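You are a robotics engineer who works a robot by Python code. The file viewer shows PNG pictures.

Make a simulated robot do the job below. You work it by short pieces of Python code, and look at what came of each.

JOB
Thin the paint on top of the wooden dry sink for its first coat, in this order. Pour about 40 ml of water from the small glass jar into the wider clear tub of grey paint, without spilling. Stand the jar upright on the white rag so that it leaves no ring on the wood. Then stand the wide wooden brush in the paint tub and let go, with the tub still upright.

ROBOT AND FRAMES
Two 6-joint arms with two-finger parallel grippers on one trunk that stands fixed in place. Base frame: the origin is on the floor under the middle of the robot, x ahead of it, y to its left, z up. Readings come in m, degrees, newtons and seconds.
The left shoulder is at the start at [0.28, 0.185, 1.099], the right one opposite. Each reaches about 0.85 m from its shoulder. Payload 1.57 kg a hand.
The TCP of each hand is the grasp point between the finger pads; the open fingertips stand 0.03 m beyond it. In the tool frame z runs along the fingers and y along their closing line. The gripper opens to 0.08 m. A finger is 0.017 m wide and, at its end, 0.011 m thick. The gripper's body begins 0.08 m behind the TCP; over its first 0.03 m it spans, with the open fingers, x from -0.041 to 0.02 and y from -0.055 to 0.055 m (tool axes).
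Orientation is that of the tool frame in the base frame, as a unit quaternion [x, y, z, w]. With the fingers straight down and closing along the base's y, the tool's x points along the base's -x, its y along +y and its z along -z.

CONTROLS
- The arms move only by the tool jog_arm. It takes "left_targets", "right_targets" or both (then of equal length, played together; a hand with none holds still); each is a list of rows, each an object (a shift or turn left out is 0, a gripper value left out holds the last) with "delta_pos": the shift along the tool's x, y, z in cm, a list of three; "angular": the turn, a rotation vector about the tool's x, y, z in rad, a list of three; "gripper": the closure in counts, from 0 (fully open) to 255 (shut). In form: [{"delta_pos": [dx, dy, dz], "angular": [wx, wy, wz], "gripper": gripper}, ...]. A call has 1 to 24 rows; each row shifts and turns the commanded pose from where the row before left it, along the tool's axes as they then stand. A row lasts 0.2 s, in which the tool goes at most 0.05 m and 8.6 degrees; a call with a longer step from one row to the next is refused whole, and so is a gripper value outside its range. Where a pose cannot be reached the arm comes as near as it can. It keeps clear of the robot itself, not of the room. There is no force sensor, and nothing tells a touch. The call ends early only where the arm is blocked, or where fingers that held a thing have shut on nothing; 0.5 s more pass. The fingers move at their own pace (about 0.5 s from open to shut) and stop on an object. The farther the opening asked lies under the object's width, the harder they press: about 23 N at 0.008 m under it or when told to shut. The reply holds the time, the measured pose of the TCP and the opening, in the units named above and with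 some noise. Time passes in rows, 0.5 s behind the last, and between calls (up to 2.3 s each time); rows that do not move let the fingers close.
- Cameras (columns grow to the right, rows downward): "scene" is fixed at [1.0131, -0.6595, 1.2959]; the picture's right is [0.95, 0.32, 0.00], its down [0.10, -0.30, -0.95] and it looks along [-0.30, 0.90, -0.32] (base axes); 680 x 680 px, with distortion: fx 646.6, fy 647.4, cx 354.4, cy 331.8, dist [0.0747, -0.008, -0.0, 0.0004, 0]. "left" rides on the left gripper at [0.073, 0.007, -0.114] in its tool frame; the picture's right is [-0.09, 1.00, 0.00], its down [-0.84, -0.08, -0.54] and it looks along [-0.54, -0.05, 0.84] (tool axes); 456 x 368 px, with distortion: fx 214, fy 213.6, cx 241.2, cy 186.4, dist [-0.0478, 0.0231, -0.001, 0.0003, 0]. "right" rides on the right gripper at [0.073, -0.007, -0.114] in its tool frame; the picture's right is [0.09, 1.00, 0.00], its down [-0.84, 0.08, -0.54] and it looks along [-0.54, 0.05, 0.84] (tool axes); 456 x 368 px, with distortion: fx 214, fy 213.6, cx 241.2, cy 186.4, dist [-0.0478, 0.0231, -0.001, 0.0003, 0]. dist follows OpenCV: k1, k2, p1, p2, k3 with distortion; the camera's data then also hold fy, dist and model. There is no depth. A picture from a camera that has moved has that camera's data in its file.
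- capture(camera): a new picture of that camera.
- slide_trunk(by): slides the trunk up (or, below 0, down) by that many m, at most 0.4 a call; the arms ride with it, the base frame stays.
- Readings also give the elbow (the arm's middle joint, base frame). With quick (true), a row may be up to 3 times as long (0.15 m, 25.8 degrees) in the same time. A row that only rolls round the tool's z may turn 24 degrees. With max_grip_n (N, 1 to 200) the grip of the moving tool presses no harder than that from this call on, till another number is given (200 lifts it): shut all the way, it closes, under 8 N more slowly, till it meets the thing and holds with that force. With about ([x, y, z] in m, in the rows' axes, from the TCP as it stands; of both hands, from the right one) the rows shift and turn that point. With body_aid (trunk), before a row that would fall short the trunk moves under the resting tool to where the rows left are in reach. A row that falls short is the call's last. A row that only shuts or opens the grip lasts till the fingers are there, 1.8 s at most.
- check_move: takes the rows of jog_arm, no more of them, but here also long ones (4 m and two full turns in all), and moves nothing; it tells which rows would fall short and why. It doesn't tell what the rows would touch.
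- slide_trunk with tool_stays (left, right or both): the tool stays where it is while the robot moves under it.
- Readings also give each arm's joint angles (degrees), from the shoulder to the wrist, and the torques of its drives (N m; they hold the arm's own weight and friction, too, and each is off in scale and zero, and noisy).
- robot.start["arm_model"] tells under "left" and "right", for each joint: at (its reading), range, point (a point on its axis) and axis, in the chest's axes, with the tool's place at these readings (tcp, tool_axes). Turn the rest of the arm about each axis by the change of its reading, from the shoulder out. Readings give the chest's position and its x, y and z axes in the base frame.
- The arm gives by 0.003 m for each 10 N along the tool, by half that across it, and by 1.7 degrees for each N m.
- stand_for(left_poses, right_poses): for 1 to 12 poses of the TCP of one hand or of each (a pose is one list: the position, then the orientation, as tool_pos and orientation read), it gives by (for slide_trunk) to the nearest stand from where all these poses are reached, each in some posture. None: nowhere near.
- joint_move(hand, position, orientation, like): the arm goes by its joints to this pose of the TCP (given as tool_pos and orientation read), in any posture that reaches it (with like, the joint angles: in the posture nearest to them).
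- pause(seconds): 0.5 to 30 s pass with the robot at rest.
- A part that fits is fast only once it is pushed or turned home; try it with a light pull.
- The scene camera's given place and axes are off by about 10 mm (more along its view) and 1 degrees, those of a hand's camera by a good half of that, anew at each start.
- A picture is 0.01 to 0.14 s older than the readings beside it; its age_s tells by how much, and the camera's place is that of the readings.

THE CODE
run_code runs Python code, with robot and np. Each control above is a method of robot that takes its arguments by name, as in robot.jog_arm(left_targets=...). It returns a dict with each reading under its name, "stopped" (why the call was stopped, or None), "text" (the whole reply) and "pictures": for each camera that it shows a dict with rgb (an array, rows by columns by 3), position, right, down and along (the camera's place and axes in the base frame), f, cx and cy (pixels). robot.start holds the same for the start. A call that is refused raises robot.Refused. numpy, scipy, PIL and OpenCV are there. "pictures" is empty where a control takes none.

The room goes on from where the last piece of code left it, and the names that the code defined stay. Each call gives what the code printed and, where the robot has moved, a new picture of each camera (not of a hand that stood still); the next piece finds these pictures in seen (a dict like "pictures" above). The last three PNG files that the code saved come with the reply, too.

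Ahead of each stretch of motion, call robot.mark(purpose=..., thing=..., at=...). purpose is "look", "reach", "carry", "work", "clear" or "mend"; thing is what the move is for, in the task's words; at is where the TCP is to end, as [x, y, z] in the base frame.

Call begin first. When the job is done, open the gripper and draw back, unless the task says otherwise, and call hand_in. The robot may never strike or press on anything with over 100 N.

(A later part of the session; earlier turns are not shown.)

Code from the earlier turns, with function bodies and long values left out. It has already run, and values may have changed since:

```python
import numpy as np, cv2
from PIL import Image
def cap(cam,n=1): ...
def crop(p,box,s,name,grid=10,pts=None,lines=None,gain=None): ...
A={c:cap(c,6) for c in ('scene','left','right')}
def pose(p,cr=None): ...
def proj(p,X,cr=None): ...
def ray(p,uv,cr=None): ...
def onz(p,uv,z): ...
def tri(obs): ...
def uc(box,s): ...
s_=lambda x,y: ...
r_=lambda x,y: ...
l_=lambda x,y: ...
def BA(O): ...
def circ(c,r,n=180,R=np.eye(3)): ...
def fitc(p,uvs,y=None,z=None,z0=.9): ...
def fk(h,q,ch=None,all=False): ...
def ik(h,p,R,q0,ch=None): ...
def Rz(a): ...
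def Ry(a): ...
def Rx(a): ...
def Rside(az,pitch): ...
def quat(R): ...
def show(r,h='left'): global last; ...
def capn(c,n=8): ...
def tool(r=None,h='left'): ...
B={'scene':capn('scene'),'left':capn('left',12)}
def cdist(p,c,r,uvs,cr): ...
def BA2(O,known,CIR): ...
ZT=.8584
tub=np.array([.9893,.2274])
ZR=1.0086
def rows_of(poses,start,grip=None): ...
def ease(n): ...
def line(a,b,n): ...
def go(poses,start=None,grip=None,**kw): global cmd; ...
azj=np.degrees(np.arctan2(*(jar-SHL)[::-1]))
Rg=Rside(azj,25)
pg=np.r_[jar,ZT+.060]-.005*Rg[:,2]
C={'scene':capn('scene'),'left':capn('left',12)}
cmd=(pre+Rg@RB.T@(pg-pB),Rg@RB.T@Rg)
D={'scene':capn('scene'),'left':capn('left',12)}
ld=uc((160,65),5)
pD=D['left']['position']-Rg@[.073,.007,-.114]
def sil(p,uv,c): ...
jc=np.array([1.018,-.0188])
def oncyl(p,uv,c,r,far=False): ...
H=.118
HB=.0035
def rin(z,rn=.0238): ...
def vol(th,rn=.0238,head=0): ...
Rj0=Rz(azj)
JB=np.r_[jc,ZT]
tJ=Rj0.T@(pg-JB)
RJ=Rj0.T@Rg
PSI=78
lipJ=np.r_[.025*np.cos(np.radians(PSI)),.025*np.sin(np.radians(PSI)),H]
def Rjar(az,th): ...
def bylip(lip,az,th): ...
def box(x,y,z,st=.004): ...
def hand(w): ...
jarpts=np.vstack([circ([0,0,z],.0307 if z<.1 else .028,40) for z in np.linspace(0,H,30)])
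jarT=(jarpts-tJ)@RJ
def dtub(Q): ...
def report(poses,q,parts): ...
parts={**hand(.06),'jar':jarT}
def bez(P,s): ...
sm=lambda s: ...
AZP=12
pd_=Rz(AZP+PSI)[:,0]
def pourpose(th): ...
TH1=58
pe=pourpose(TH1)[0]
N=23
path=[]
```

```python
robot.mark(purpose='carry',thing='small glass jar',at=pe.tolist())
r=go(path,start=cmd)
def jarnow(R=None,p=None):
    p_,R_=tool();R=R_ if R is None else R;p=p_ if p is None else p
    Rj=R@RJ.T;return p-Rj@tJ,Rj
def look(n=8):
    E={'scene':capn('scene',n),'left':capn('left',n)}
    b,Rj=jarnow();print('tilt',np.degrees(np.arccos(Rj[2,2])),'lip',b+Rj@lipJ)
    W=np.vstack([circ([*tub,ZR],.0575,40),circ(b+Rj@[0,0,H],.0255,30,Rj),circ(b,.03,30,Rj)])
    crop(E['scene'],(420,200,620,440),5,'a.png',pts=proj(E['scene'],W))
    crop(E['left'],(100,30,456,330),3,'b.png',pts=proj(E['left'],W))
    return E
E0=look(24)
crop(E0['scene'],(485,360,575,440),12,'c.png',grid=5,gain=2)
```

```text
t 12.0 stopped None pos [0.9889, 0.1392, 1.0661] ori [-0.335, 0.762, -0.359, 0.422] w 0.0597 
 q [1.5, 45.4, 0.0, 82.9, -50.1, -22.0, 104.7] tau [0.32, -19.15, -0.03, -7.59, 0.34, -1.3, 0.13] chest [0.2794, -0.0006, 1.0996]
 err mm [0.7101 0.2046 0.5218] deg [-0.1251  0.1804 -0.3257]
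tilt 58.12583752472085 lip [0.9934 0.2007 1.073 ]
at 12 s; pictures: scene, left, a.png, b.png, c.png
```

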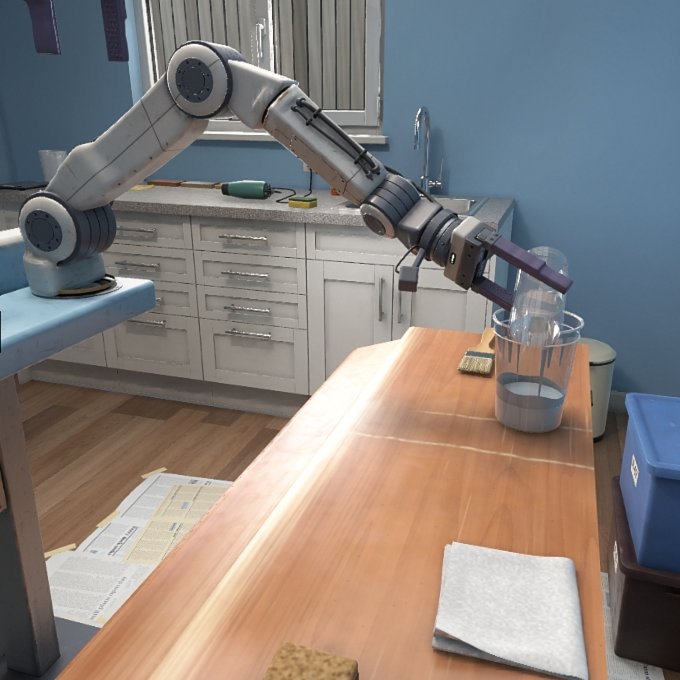

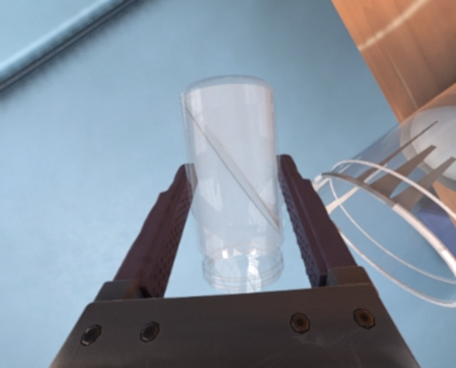

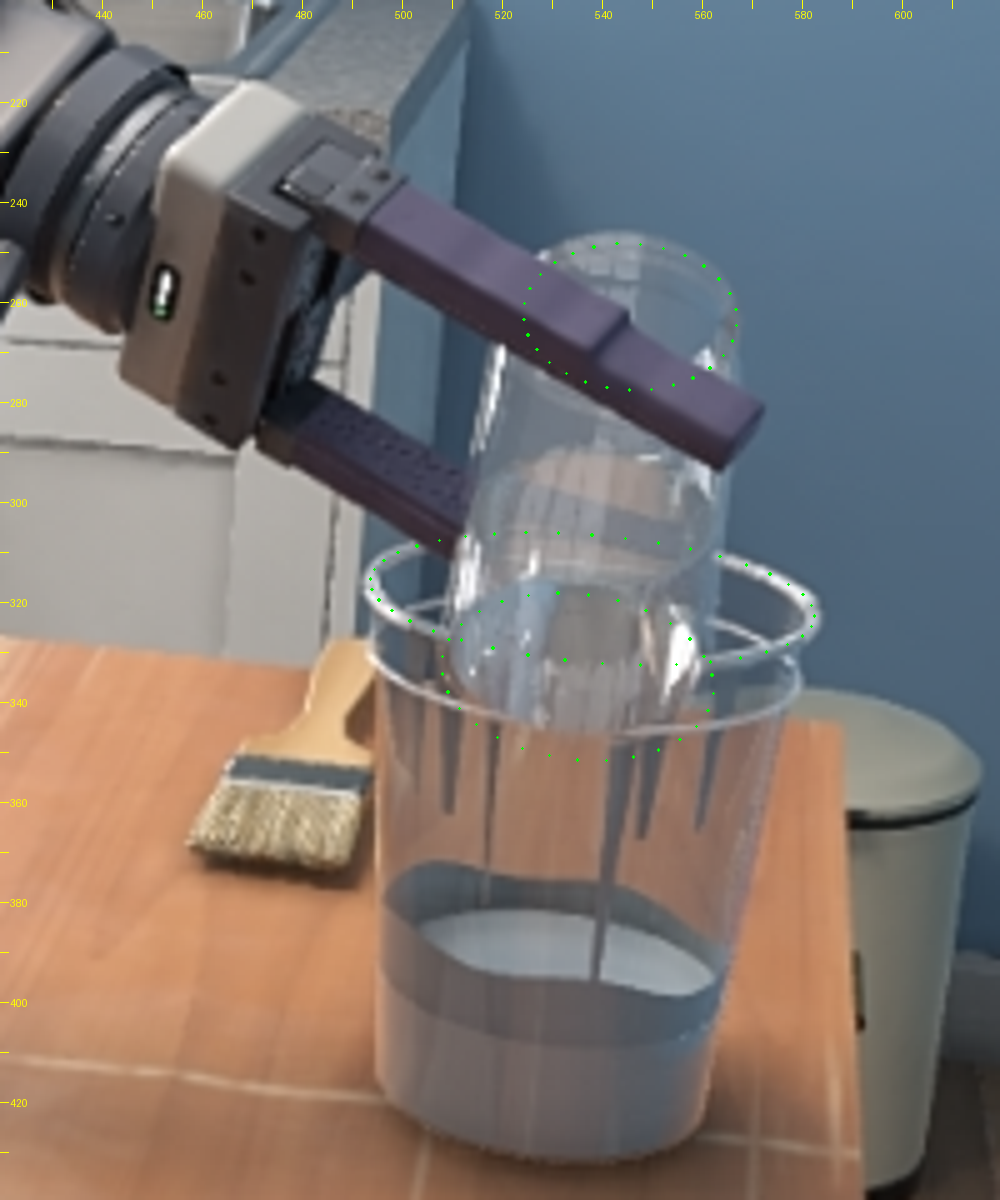

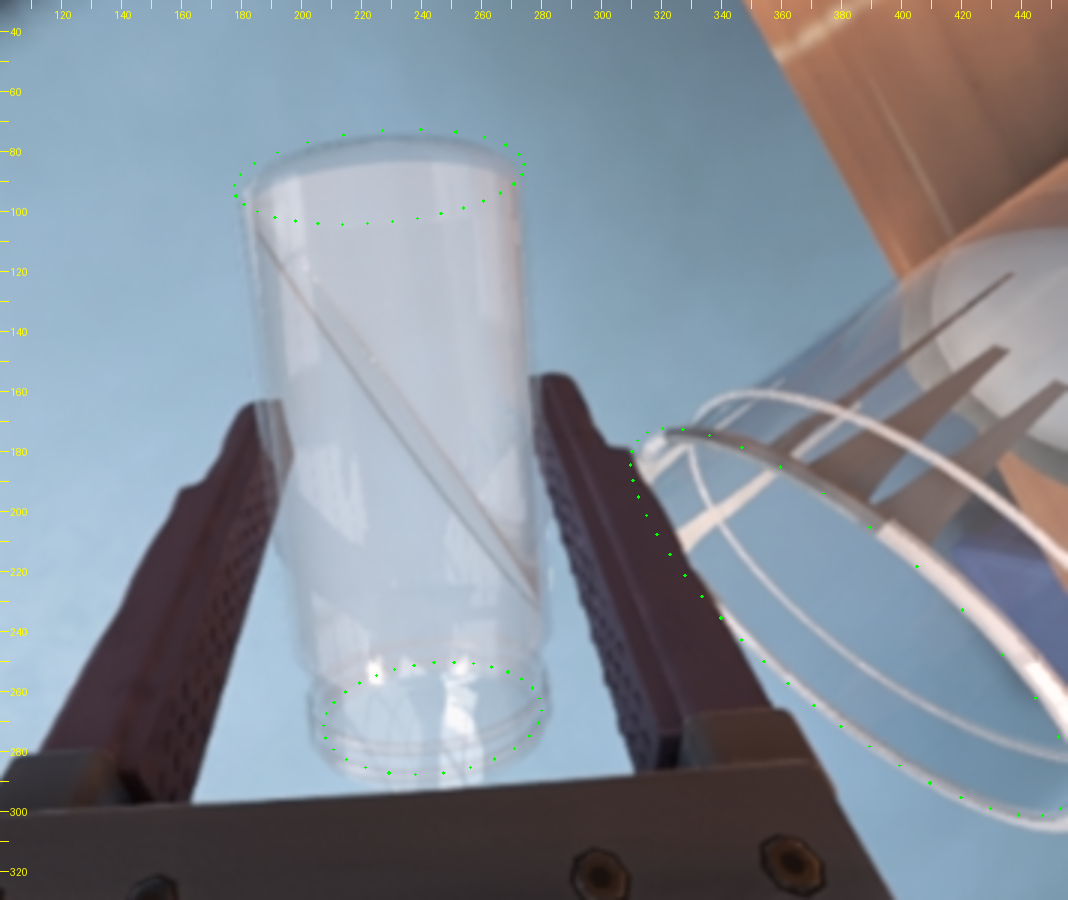

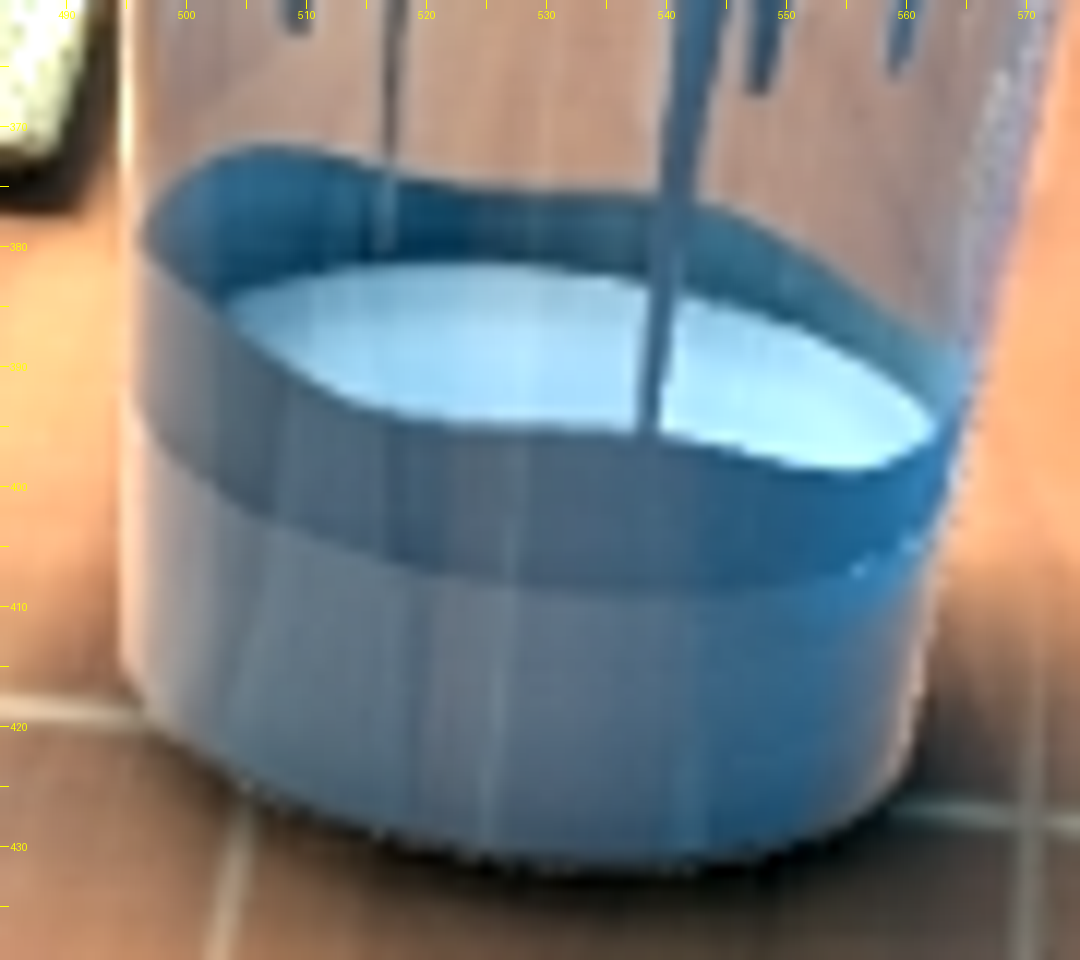

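```python
def level(p):
    gimg=np.asarray(p['rgb'],float).mean(2);zs=[]
    for u in list(range(520,536))+list(range(544,550)):
        col=gimg[372:393,u] if u<540 else gimg[376:395,u];v0=372 if u<540 else 376
        d=np.diff(col);i=np.argmax(d[1:-1])+1;w=np.clip(d[max(i-2,0):i+3],0,None);v=v0+.5+(np.arange(max(i-2,0),max(i-2,0)+len(w))*w).sum()/w.sum()
        z=.89
        for _ in range(4): z=oncyl(p,(u,v),tub,np.interp(z,[ZT,ZR],[.0452,.0562]),True)[2]
        zs.append(z)
    return np.array(zs)
L0=level(E0['scene']);print(L0, np.median(level(A['scene'])-L0))
def poured(p):
    dz=level(p)-L0;m=np.median(dz);r=np.interp(np.median(L0)+m/2,[ZT,ZR],[.0452,.0562]);print('rise mm',(dz*1000).round(1),'ml',np.pi*r*r*m*1e6)
path=[pourpose(58+(76-58)*s) for s in ease(9)];path+=[path[-1]]*5
robot.mark(purpose='work',thing='pour water from the small glass jar into the paint tub',at=path[-1][0].tolist())
r=go(path,start=cmd)
E1=look(8);poured(E1['scene']);crop(E1['scene'],(485,360,575,440),12,'c.png',grid=5,gain=2)
```

```text
[0.8943 0.8943 0.8944 0.8944 0.8944 0.8945 0.8945 0.8944 0.8945 0.8944 0.8945 0.8944 0.8943 0.8943 0.8945 0.8947 0.894  0.8942 0.8942 0.8942 0.8943
 0.8941] -5.222126708676056e-05
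t 14.8 stopped None pos [0.9907, 0.1531, 1.0705] ori [-0.398, 0.697, -0.472, 0.365] w 0.0597 
 q [5.6, 47.5, 0.0, 82.7, -54.3, -33.8, 122.3] tau [0.03, -19.76, -0.06, -7.04, 0.6, -1.22, 0.07] chest [0.2794, -0.0007, 1.0996]
 err mm [2.5101 1.3531 0.9535] deg [ 0.0271  0.1871 -0.1943]
tilt 75.97328876027571 lip [0.995  0.2137 1.0583]
rise mm [1.5 1.5 1.5 1.4 1.5 1.2 1.  1.2 1.1 1.2 1.3 1.3 1.3 1.3 1.1 0.9 1.3 1.1 1.2 1.2 1.  1.3] ml 8.9973979064804
at 24 s; pictures: scene, left, a.png, b.png, c.png
```

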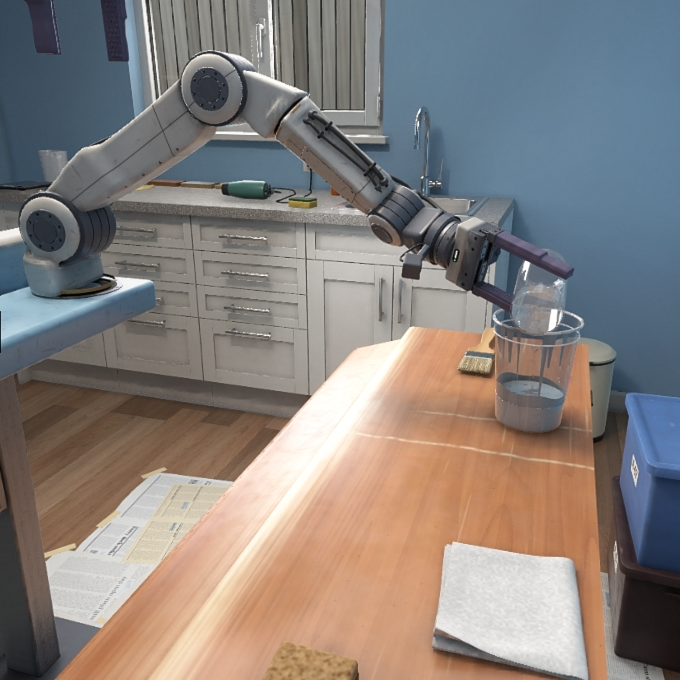

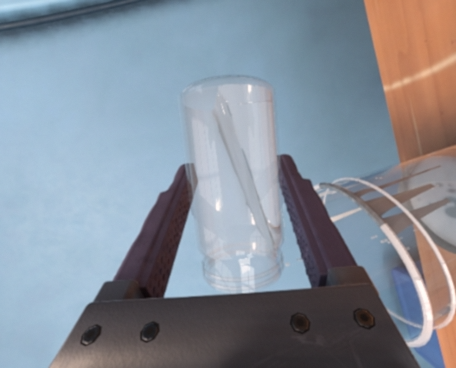

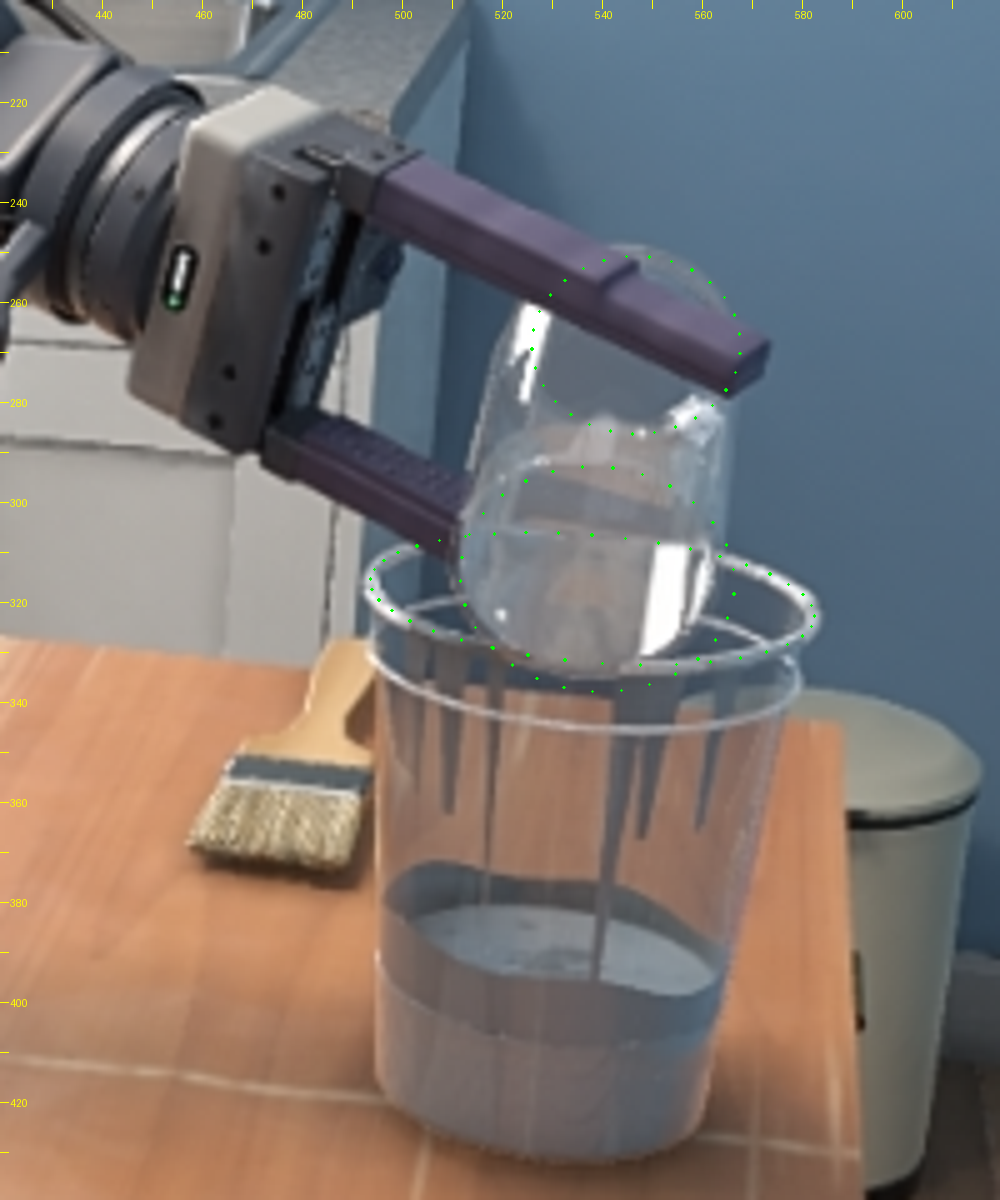

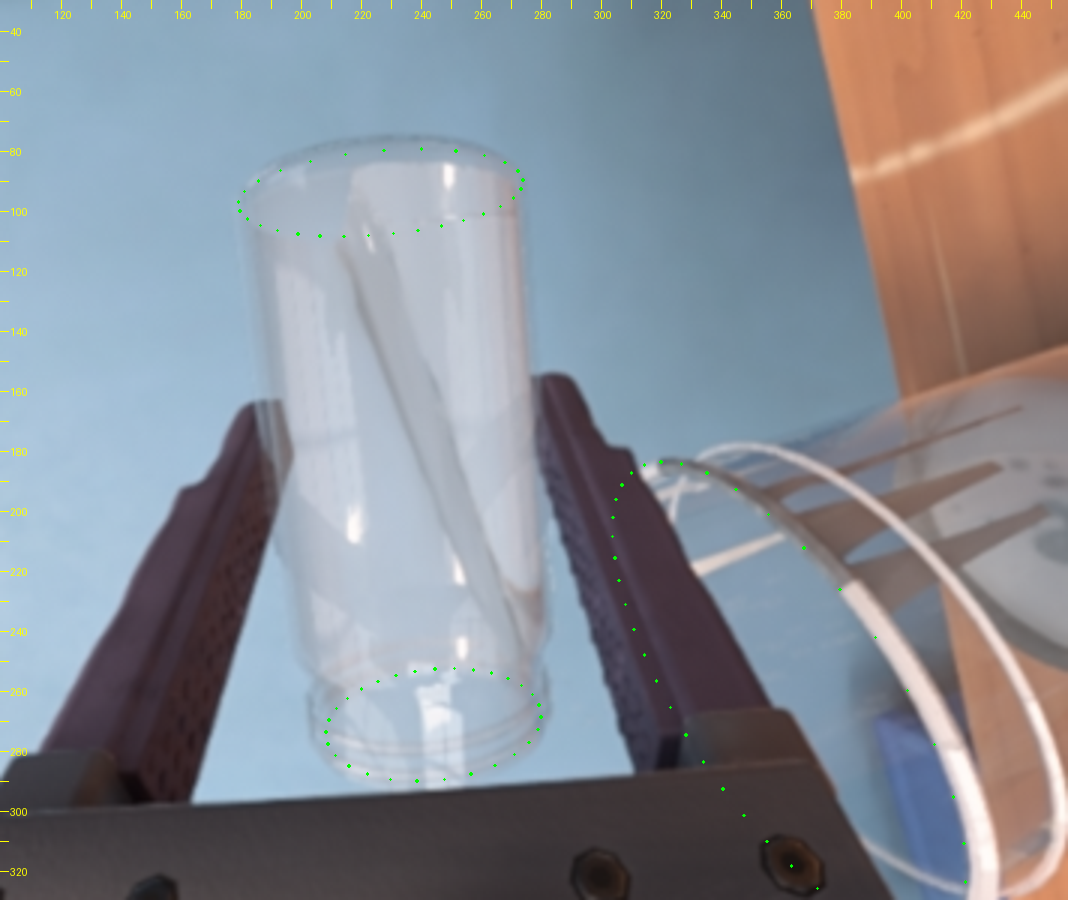

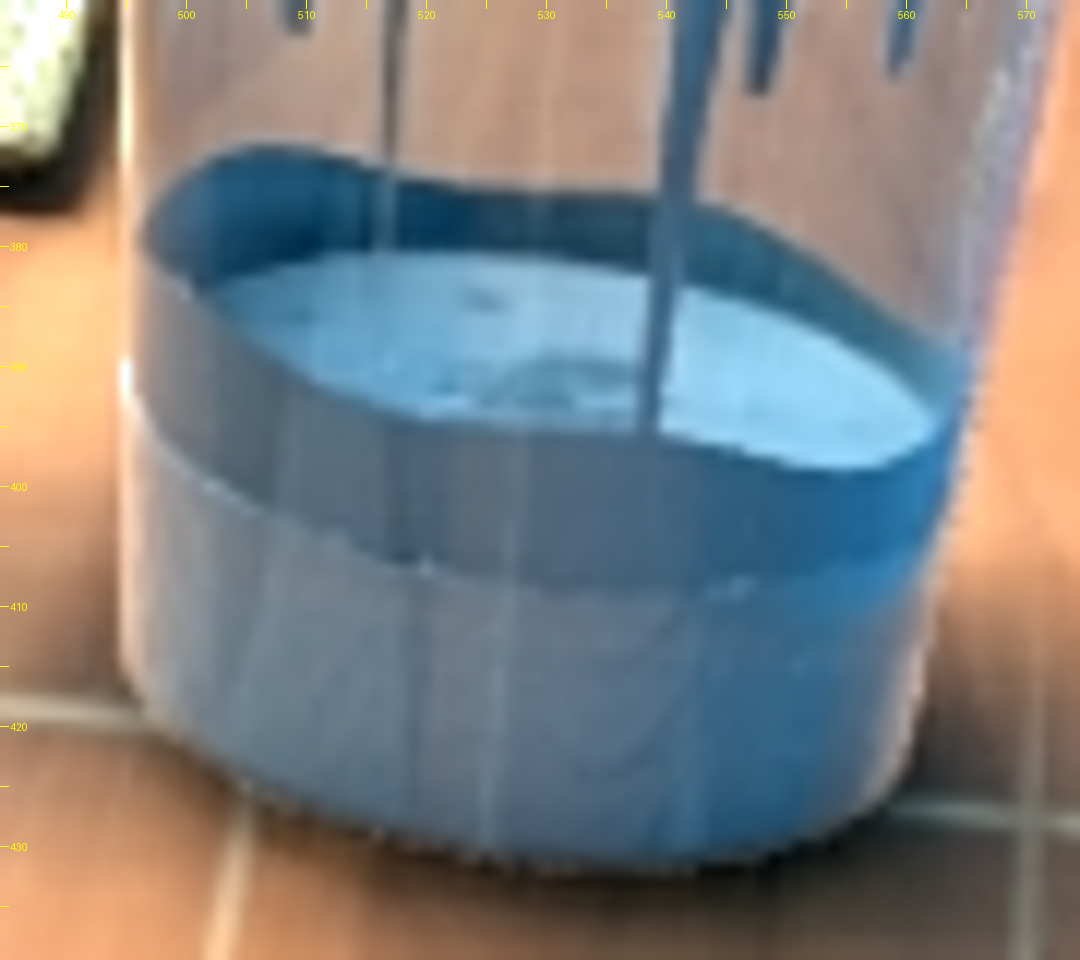

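```python
for c in seen: seen[c]['name']=c
F1=dict(seen)
poured(seen['scene'])
crop(seen['left'],(170,60,456,350),4,'a.png',gain=1.8)
crop(seen['scene'],(470,240,610,500),5,'b.png',gain=1.5)
crop(seen['scene'],(485,360,575,440),12,'c.png',grid=5,gain=2)
```

```text
rise mm [2.5 2.3 2.3 2.2 2.2 2.2 2.2 2.3 2.3 2.  2.4 2.4 2.5 2.4 2.4 2.2 2.6 2.2 2.4 2.1 2.3 2.3] ml 16.579319578880316
at 24 s; pictures: a.png, b.png, c.png
```

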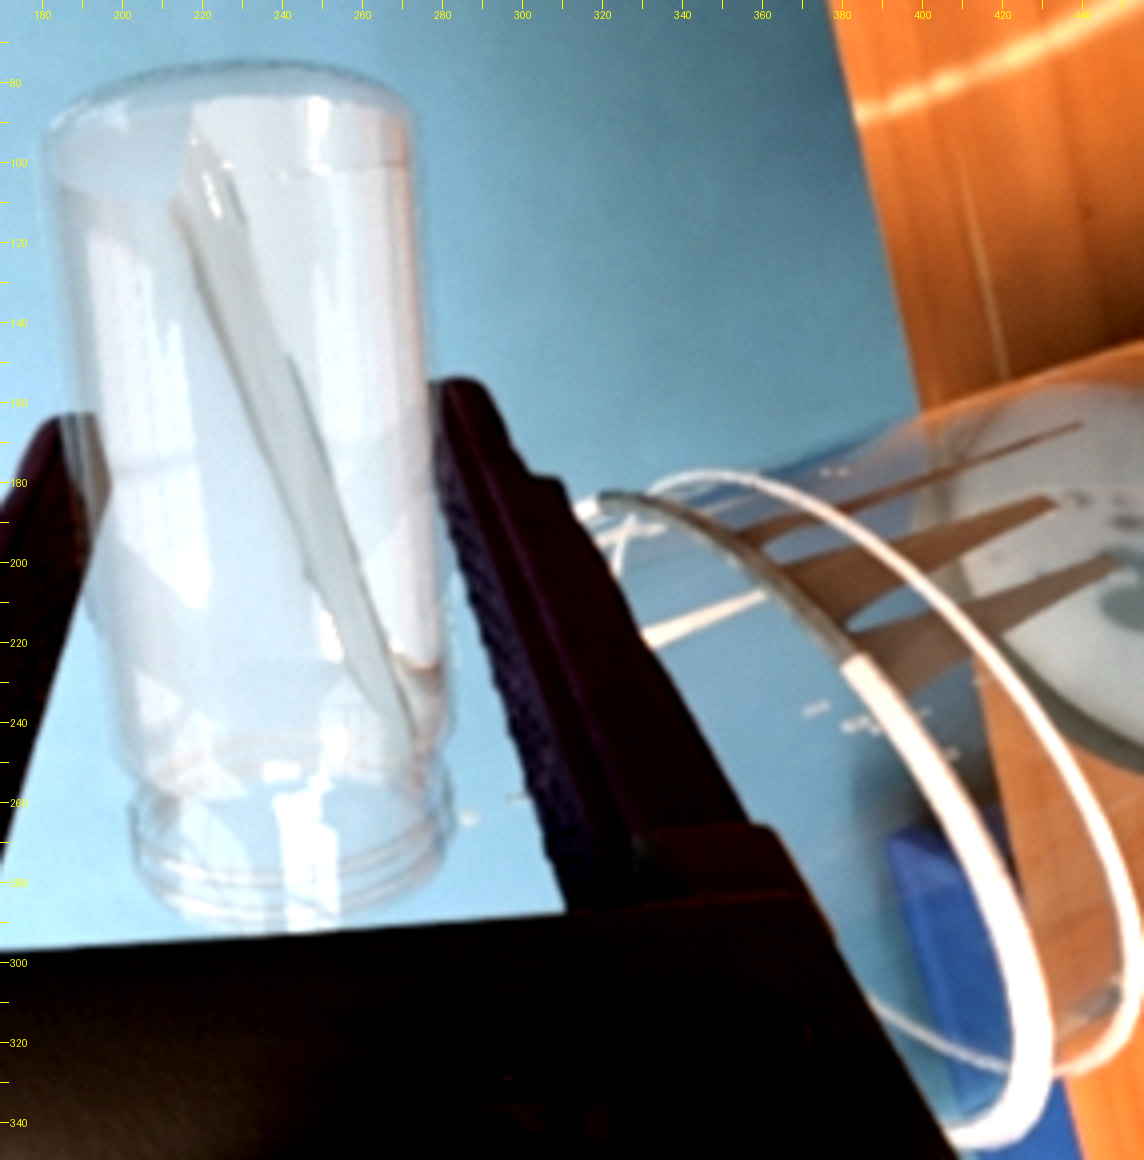

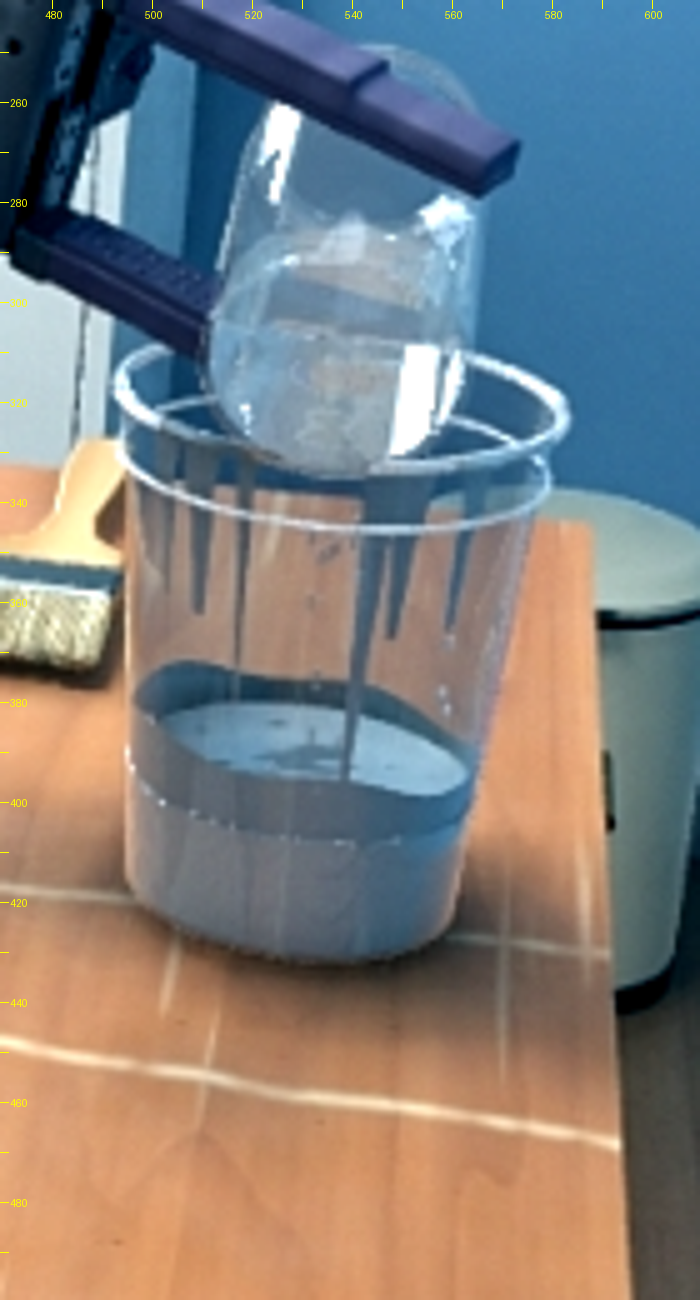

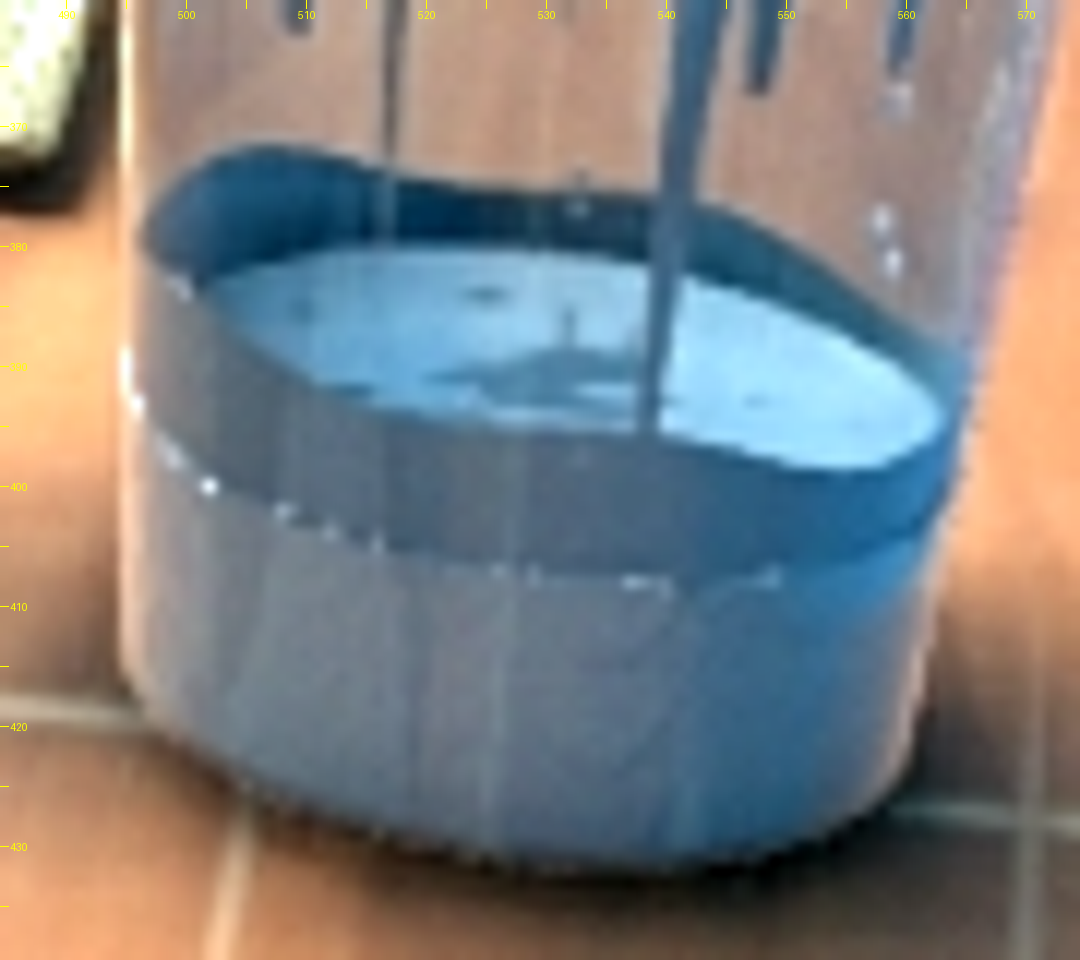

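```python
# camera in the jar's frame (fixed while held)
def jarcam():
    p=dict(D['left']);t,R=pose(p);return p
Dp=dict(D['left']);JBc=np.r_[jc,.8605]     # jar base as the camera D saw it
def tojar(uv,far=False):
    q=oncyl(Dp,uv,jc,.028,far);return Rj0.T@(q-JBc)
def volplane(hh,th):
    z=np.linspace(HB,H,600);r=rin(z);t=np.radians(th)
    a=np.clip((z*np.cos(t)-hh)/np.sin(t)/r,-1,1);return np.trapezoid(r*r*(np.arccos(a)-a*np.sqrt(1-a*a)),z)*1e6
def jarvol(near,far,th):
    up=Rjar(0,th).T@[0,0,1];hs=[tojar(u)@up for u in near]+[tojar(u,True)@up for u in far];return np.round([volplane(h_,th) for h_ in hs],1)
e0=uc((100,30),3);f1=uc((170,60),4)
print(jarvol([e0(350,362),e0(425,460),e0(490,545)],[e0(372,358),e0(440,447)],58.1))
print(jarvol([f1(200,290),f1(240,402),f1(280,510),f1(313,585)],[f1(293,365),f1(325,455),f1(358,560)],76))
```

```text
[122.9 123.9 123.1  79.9  80.9]
[136.1 136.6 135.6 130.6  38.3  39.4  44.5]
at 24 s; pictures: none, as the robot has not moved
```

```python
print(jarvol([e0(372,358),e0(440,447)],[e0(350,362),e0(425,460),e0(490,545)],58.1))
print(jarvol([f1(293,365),f1(325,455),f1(358,560)],[f1(200,290),f1(240,402),f1(280,510),f1(313,585)],76))
```

```text
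[107.4 107.4 103.  103.3 107.1]
[87.8 86.4 87.5 97.4 97.1 96.  90.3]
at 24 s; pictures: none, as the robot has not moved
```

```python
def level(p):
    gimg=np.asarray(p['rgb'],float)[:,:,2];zs=[]
    for u in list(range(506,515))+list(range(520,524))+list(range(543,552)):
        v0=375 if u<540 else 378
        d=np.diff(gimg[v0:v0+13,u]);i=np.argmax(d[1:-1])+1;a=max(i-2,0);w=np.clip(d[a:i+3],0,None)**2;v=v0+.5+(np.arange(a,a+len(w))*w).sum()/w.sum()
        z=.89
        for _ in range(4): z=oncyl(p,(u,v),tub,np.interp(z,[ZT,ZR],[.0452,.0562]),True)[2]
        zs.append(z)
    return np.array(zs)
L0=level(E0['scene'])
def ml(p):
    m=np.nanmedian(level(p)-L0);r=np.interp(np.median(L0)+m/2,[ZT,ZR],[.0452,.0562]);return np.pi*r*r*m*1e6
m0=ml(F1['scene']);print('now',m0);assert 13<m0<21
path=[pourpose(76+4.2*s) for s in ease(4)]
robot.mark(purpose='work',thing='pour water from the small glass jar into the paint tub',at=path[-1][0].tolist())
r=go(path,start=cmd)
hist=[];frames=[]
for i in range(22):
    p=robot.capture(camera='scene')['pictures']['scene'];p['name']='scene';frames.append(p);hist.append(ml(p))
    rate=(hist[-1]-hist[max(0,i-2)])/max(1,min(i,2))
    if hist[-1]+1.5*max(rate,0)>=39.7: break
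path=[pourpose(80.2+(58-80.2)*s) for s in (.15,.42,.68,.88,.97,1)]
robot.mark(purpose='work',thing='tip the small glass jar back to end the pour',at=path[-1][0].tolist())
r=go(path,start=cmd)
print(np.round(hist,1))
```

```text
now 17.03446959914652
t 26.0 stopped None pos [0.9885, 0.1529, 1.0742] ori [-0.41, 0.68, -0.496, 0.351] w 0.0597 
 q [6.1, 48.0, 0.0, 82.4, -54.2, -36.3, 125.6] tau [0.19, -19.5, -0.11, -7.14, 0.52, -1.22, 0.1] chest [0.2794, -0.0007, 1.0996]
 err mm [0.3101 0.0928 1.9366] deg [ 0.2495  0.1334 -0.233 ]
t 29.4 stopped None pos [0.9902, 0.1384, 1.0666] ori [-0.334, 0.763, -0.357, 0.422] w 0.0597 
 q [1.4, 45.3, 0.0, 82.7, -50.4, -21.7, 105.1] tau [-0.28, -19.81, -0.14, -7.42, 0.29, -1.03, 0.14] chest [0.2794, -0.0007, 1.0996]
 err mm [ 2.0101 -0.5954  1.0218] deg [ 0.1389  0.2652 -0.3542]
[-11.8  27.7]
at 29 s; pictures: scene, left
```

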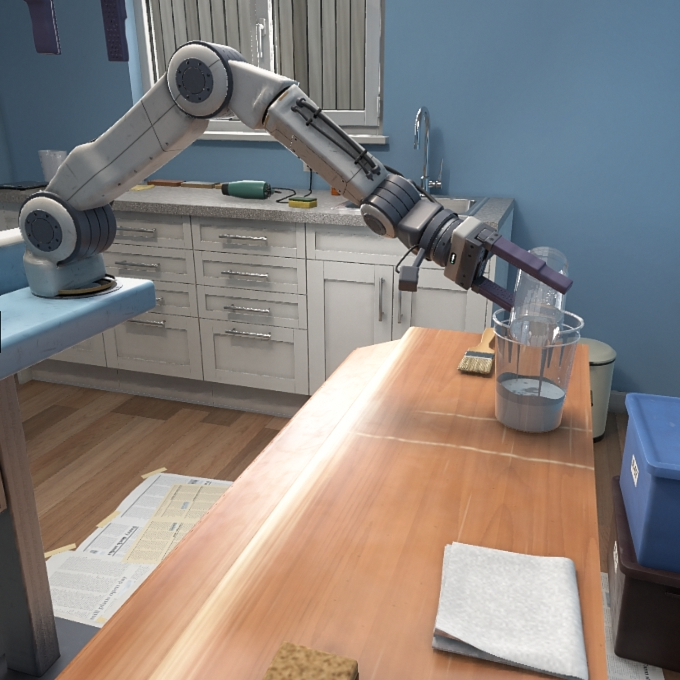

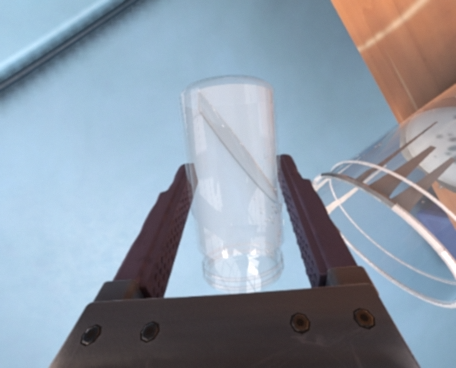

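```python
_=capn('left',3)
E2=look(10);print('tub ml',ml(E2['scene']),((level(E2['scene'])-L0)*1000).round(1))
crop(E2['scene'],(485,360,575,440),12,'c.png',grid=5,gain=2)
crop(E2['left'],(170,65,290,255),5,'a.png',gain=3);crop(E0['left'],(170,65,290,255),5,'b.png',gain=3)
im=Image.new('RGB',(1200,950));im.paste(Image.open('b.png'),(0,0));im.paste(Image.open('a.png'),(600,0));im.save('a.png')
crop(frames[0],(485,290,595,470),5,'f0.png');crop(frames[1],(485,290,595,470),5,'f1.png')
im=Image.new('RGB',(1100,900));im.paste(Image.open('f0.png'),(0,0));im.paste(Image.open('f1.png'),(550,0));im.save('b.png')
import os;os.remove('f0.png');os.remove('f1.png')
```

```text
tilt 57.862295905655394 lip [0.9947 0.1998 1.0738]
tub ml 39.67190123098763 [5.5 5.9 5.7 5.3 5.2 5.5 5.7 5.5 5.2 5.3 5.5 5.5 5.4 5.5 5.8 5.3 5.7 5.8 5.3 5.9 4.7 4.9]
at 29 s; pictures: c.png, a.png, b.png
```

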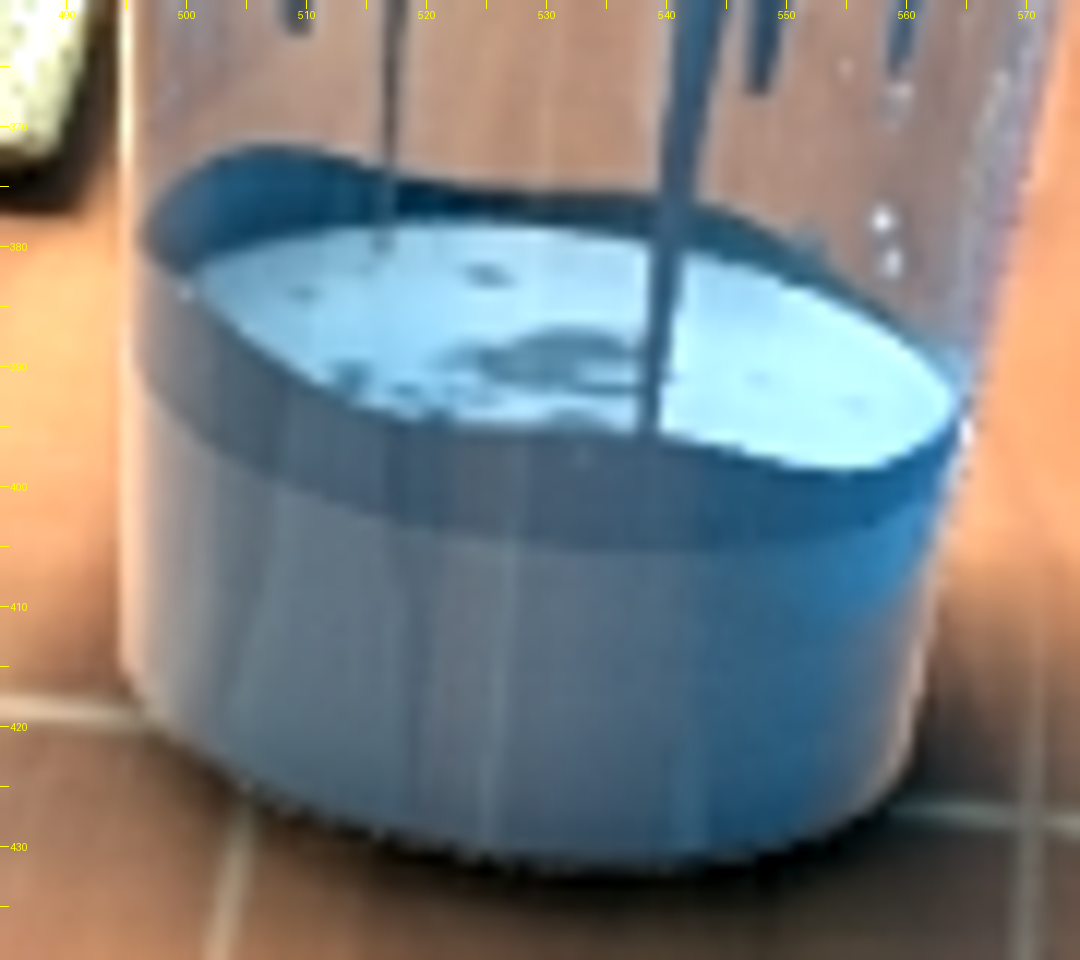

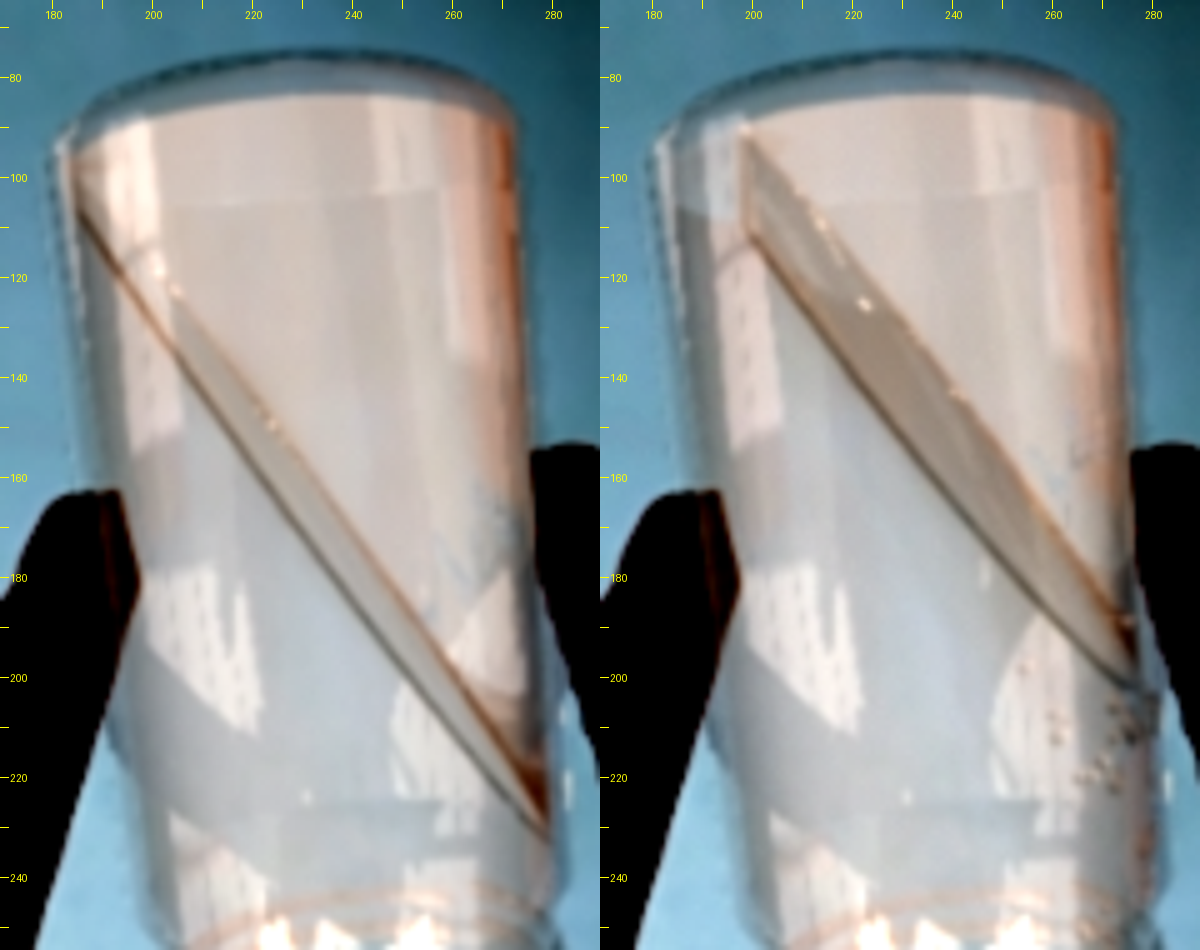

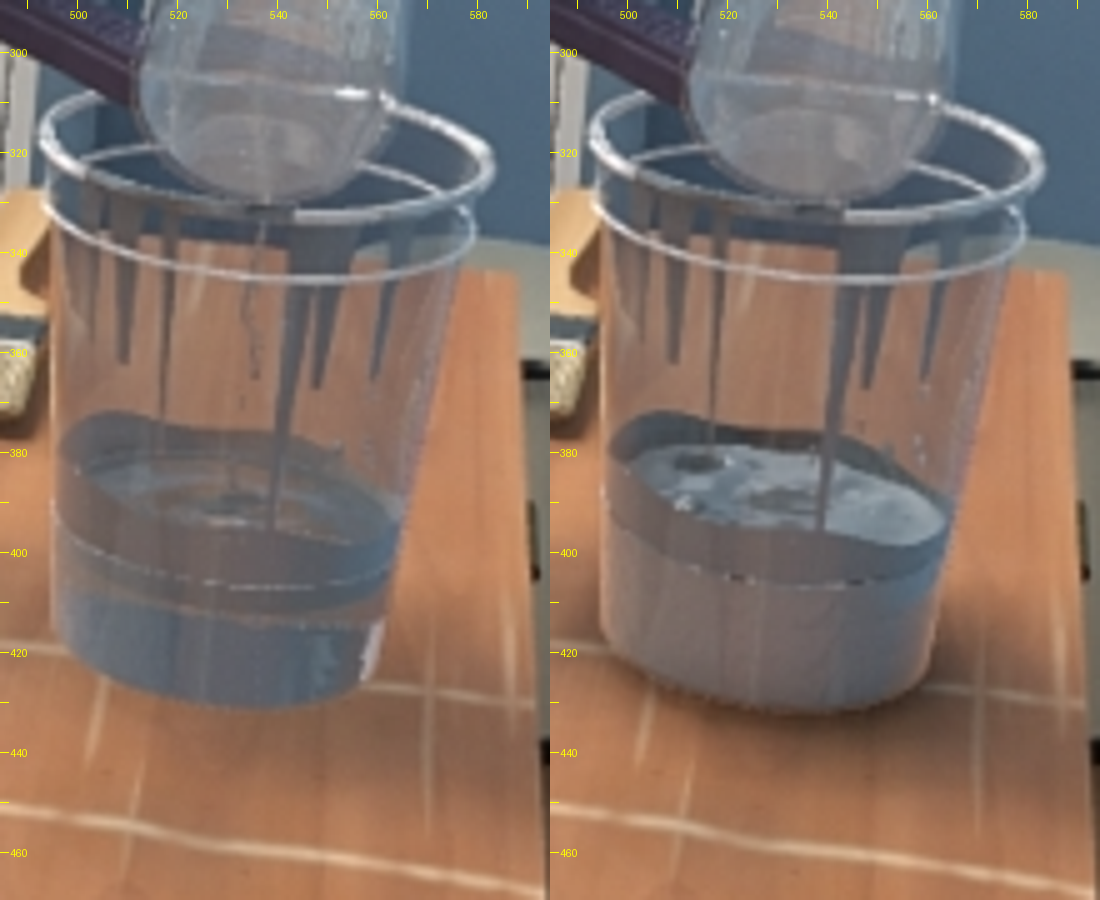

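```python
u5=uc((170,65),5)
def darkline(p,vs,fn):
    gi=np.asarray(p['rgb'],float)[:,:,2];o=[]
    for v in vs:
        u=int(round(fn(v)));seg=gi[v,u-3:u+4];i=np.argmin(seg[1:-1])+1;a,b,c=seg[i-1:i+2];o.append((u-3+i+np.clip(.5*(a-c)/(a-2*b+c),-.5,.5),v))
    return o
def ln(P):
    P=np.array([u5(*q) for q in P]);return lambda v:np.interp(v,P[:,1],P[:,0])
a=jarvol(darkline(E0['left'],[140,160,170,180],ln([(190,305),(300,450),(415,607)])),darkline(E0['left'],[140,160,175,190],ln([(178,355),(300,520),(440,705)])),58)
b=jarvol(darkline(E2['left'],[125,135,150,160],ln([(270,280),(370,415),(440,510)])),darkline(E2['left'],[130,145,160,175],ln([(190,293),(310,447),(440,607)])),58)
print(a,b,a.mean()-b.mean())
for n,q in dict(a=(640,756),b=(1000,805),c=(592,985),d=(1043,1165),e=(578,1072)).items(): print(n,onz(*s_(*q),.868))
for n,q in dict(a=(581,537),b=(577,646),c=(422,538),d=(433,641)).items(): print(n,onz(*r_(*q),.868))
crop(C['left'],(0,60,200,160),6,'a.png');crop(B['left'],(25,45,215,125),6,'b.png')
```

```text
[106.6 108.1 109.2 109.9 105.1 107.9 109.8 111.7] [71.5 70.7 70.8 70.3 69.7 69.8 69.3 68.3] 38.4875
a [ 0.9387 -0.0954  0.868 ]
b [ 1.052  -0.0814  0.868 ]
c [ 0.9433 -0.2005  0.868 ]
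d [ 1.0626 -0.2216  0.868 ]
e [ 0.9457 -0.232   0.868 ]
a [ 0.9254 -0.0882  0.868 ]
b [ 1.0491 -0.0817  0.868 ]
c [ 0.94   -0.2222  0.868 ]
d [ 1.0565 -0.2145  0.868 ]
at 29 s; pictures: a.png, b.png
```

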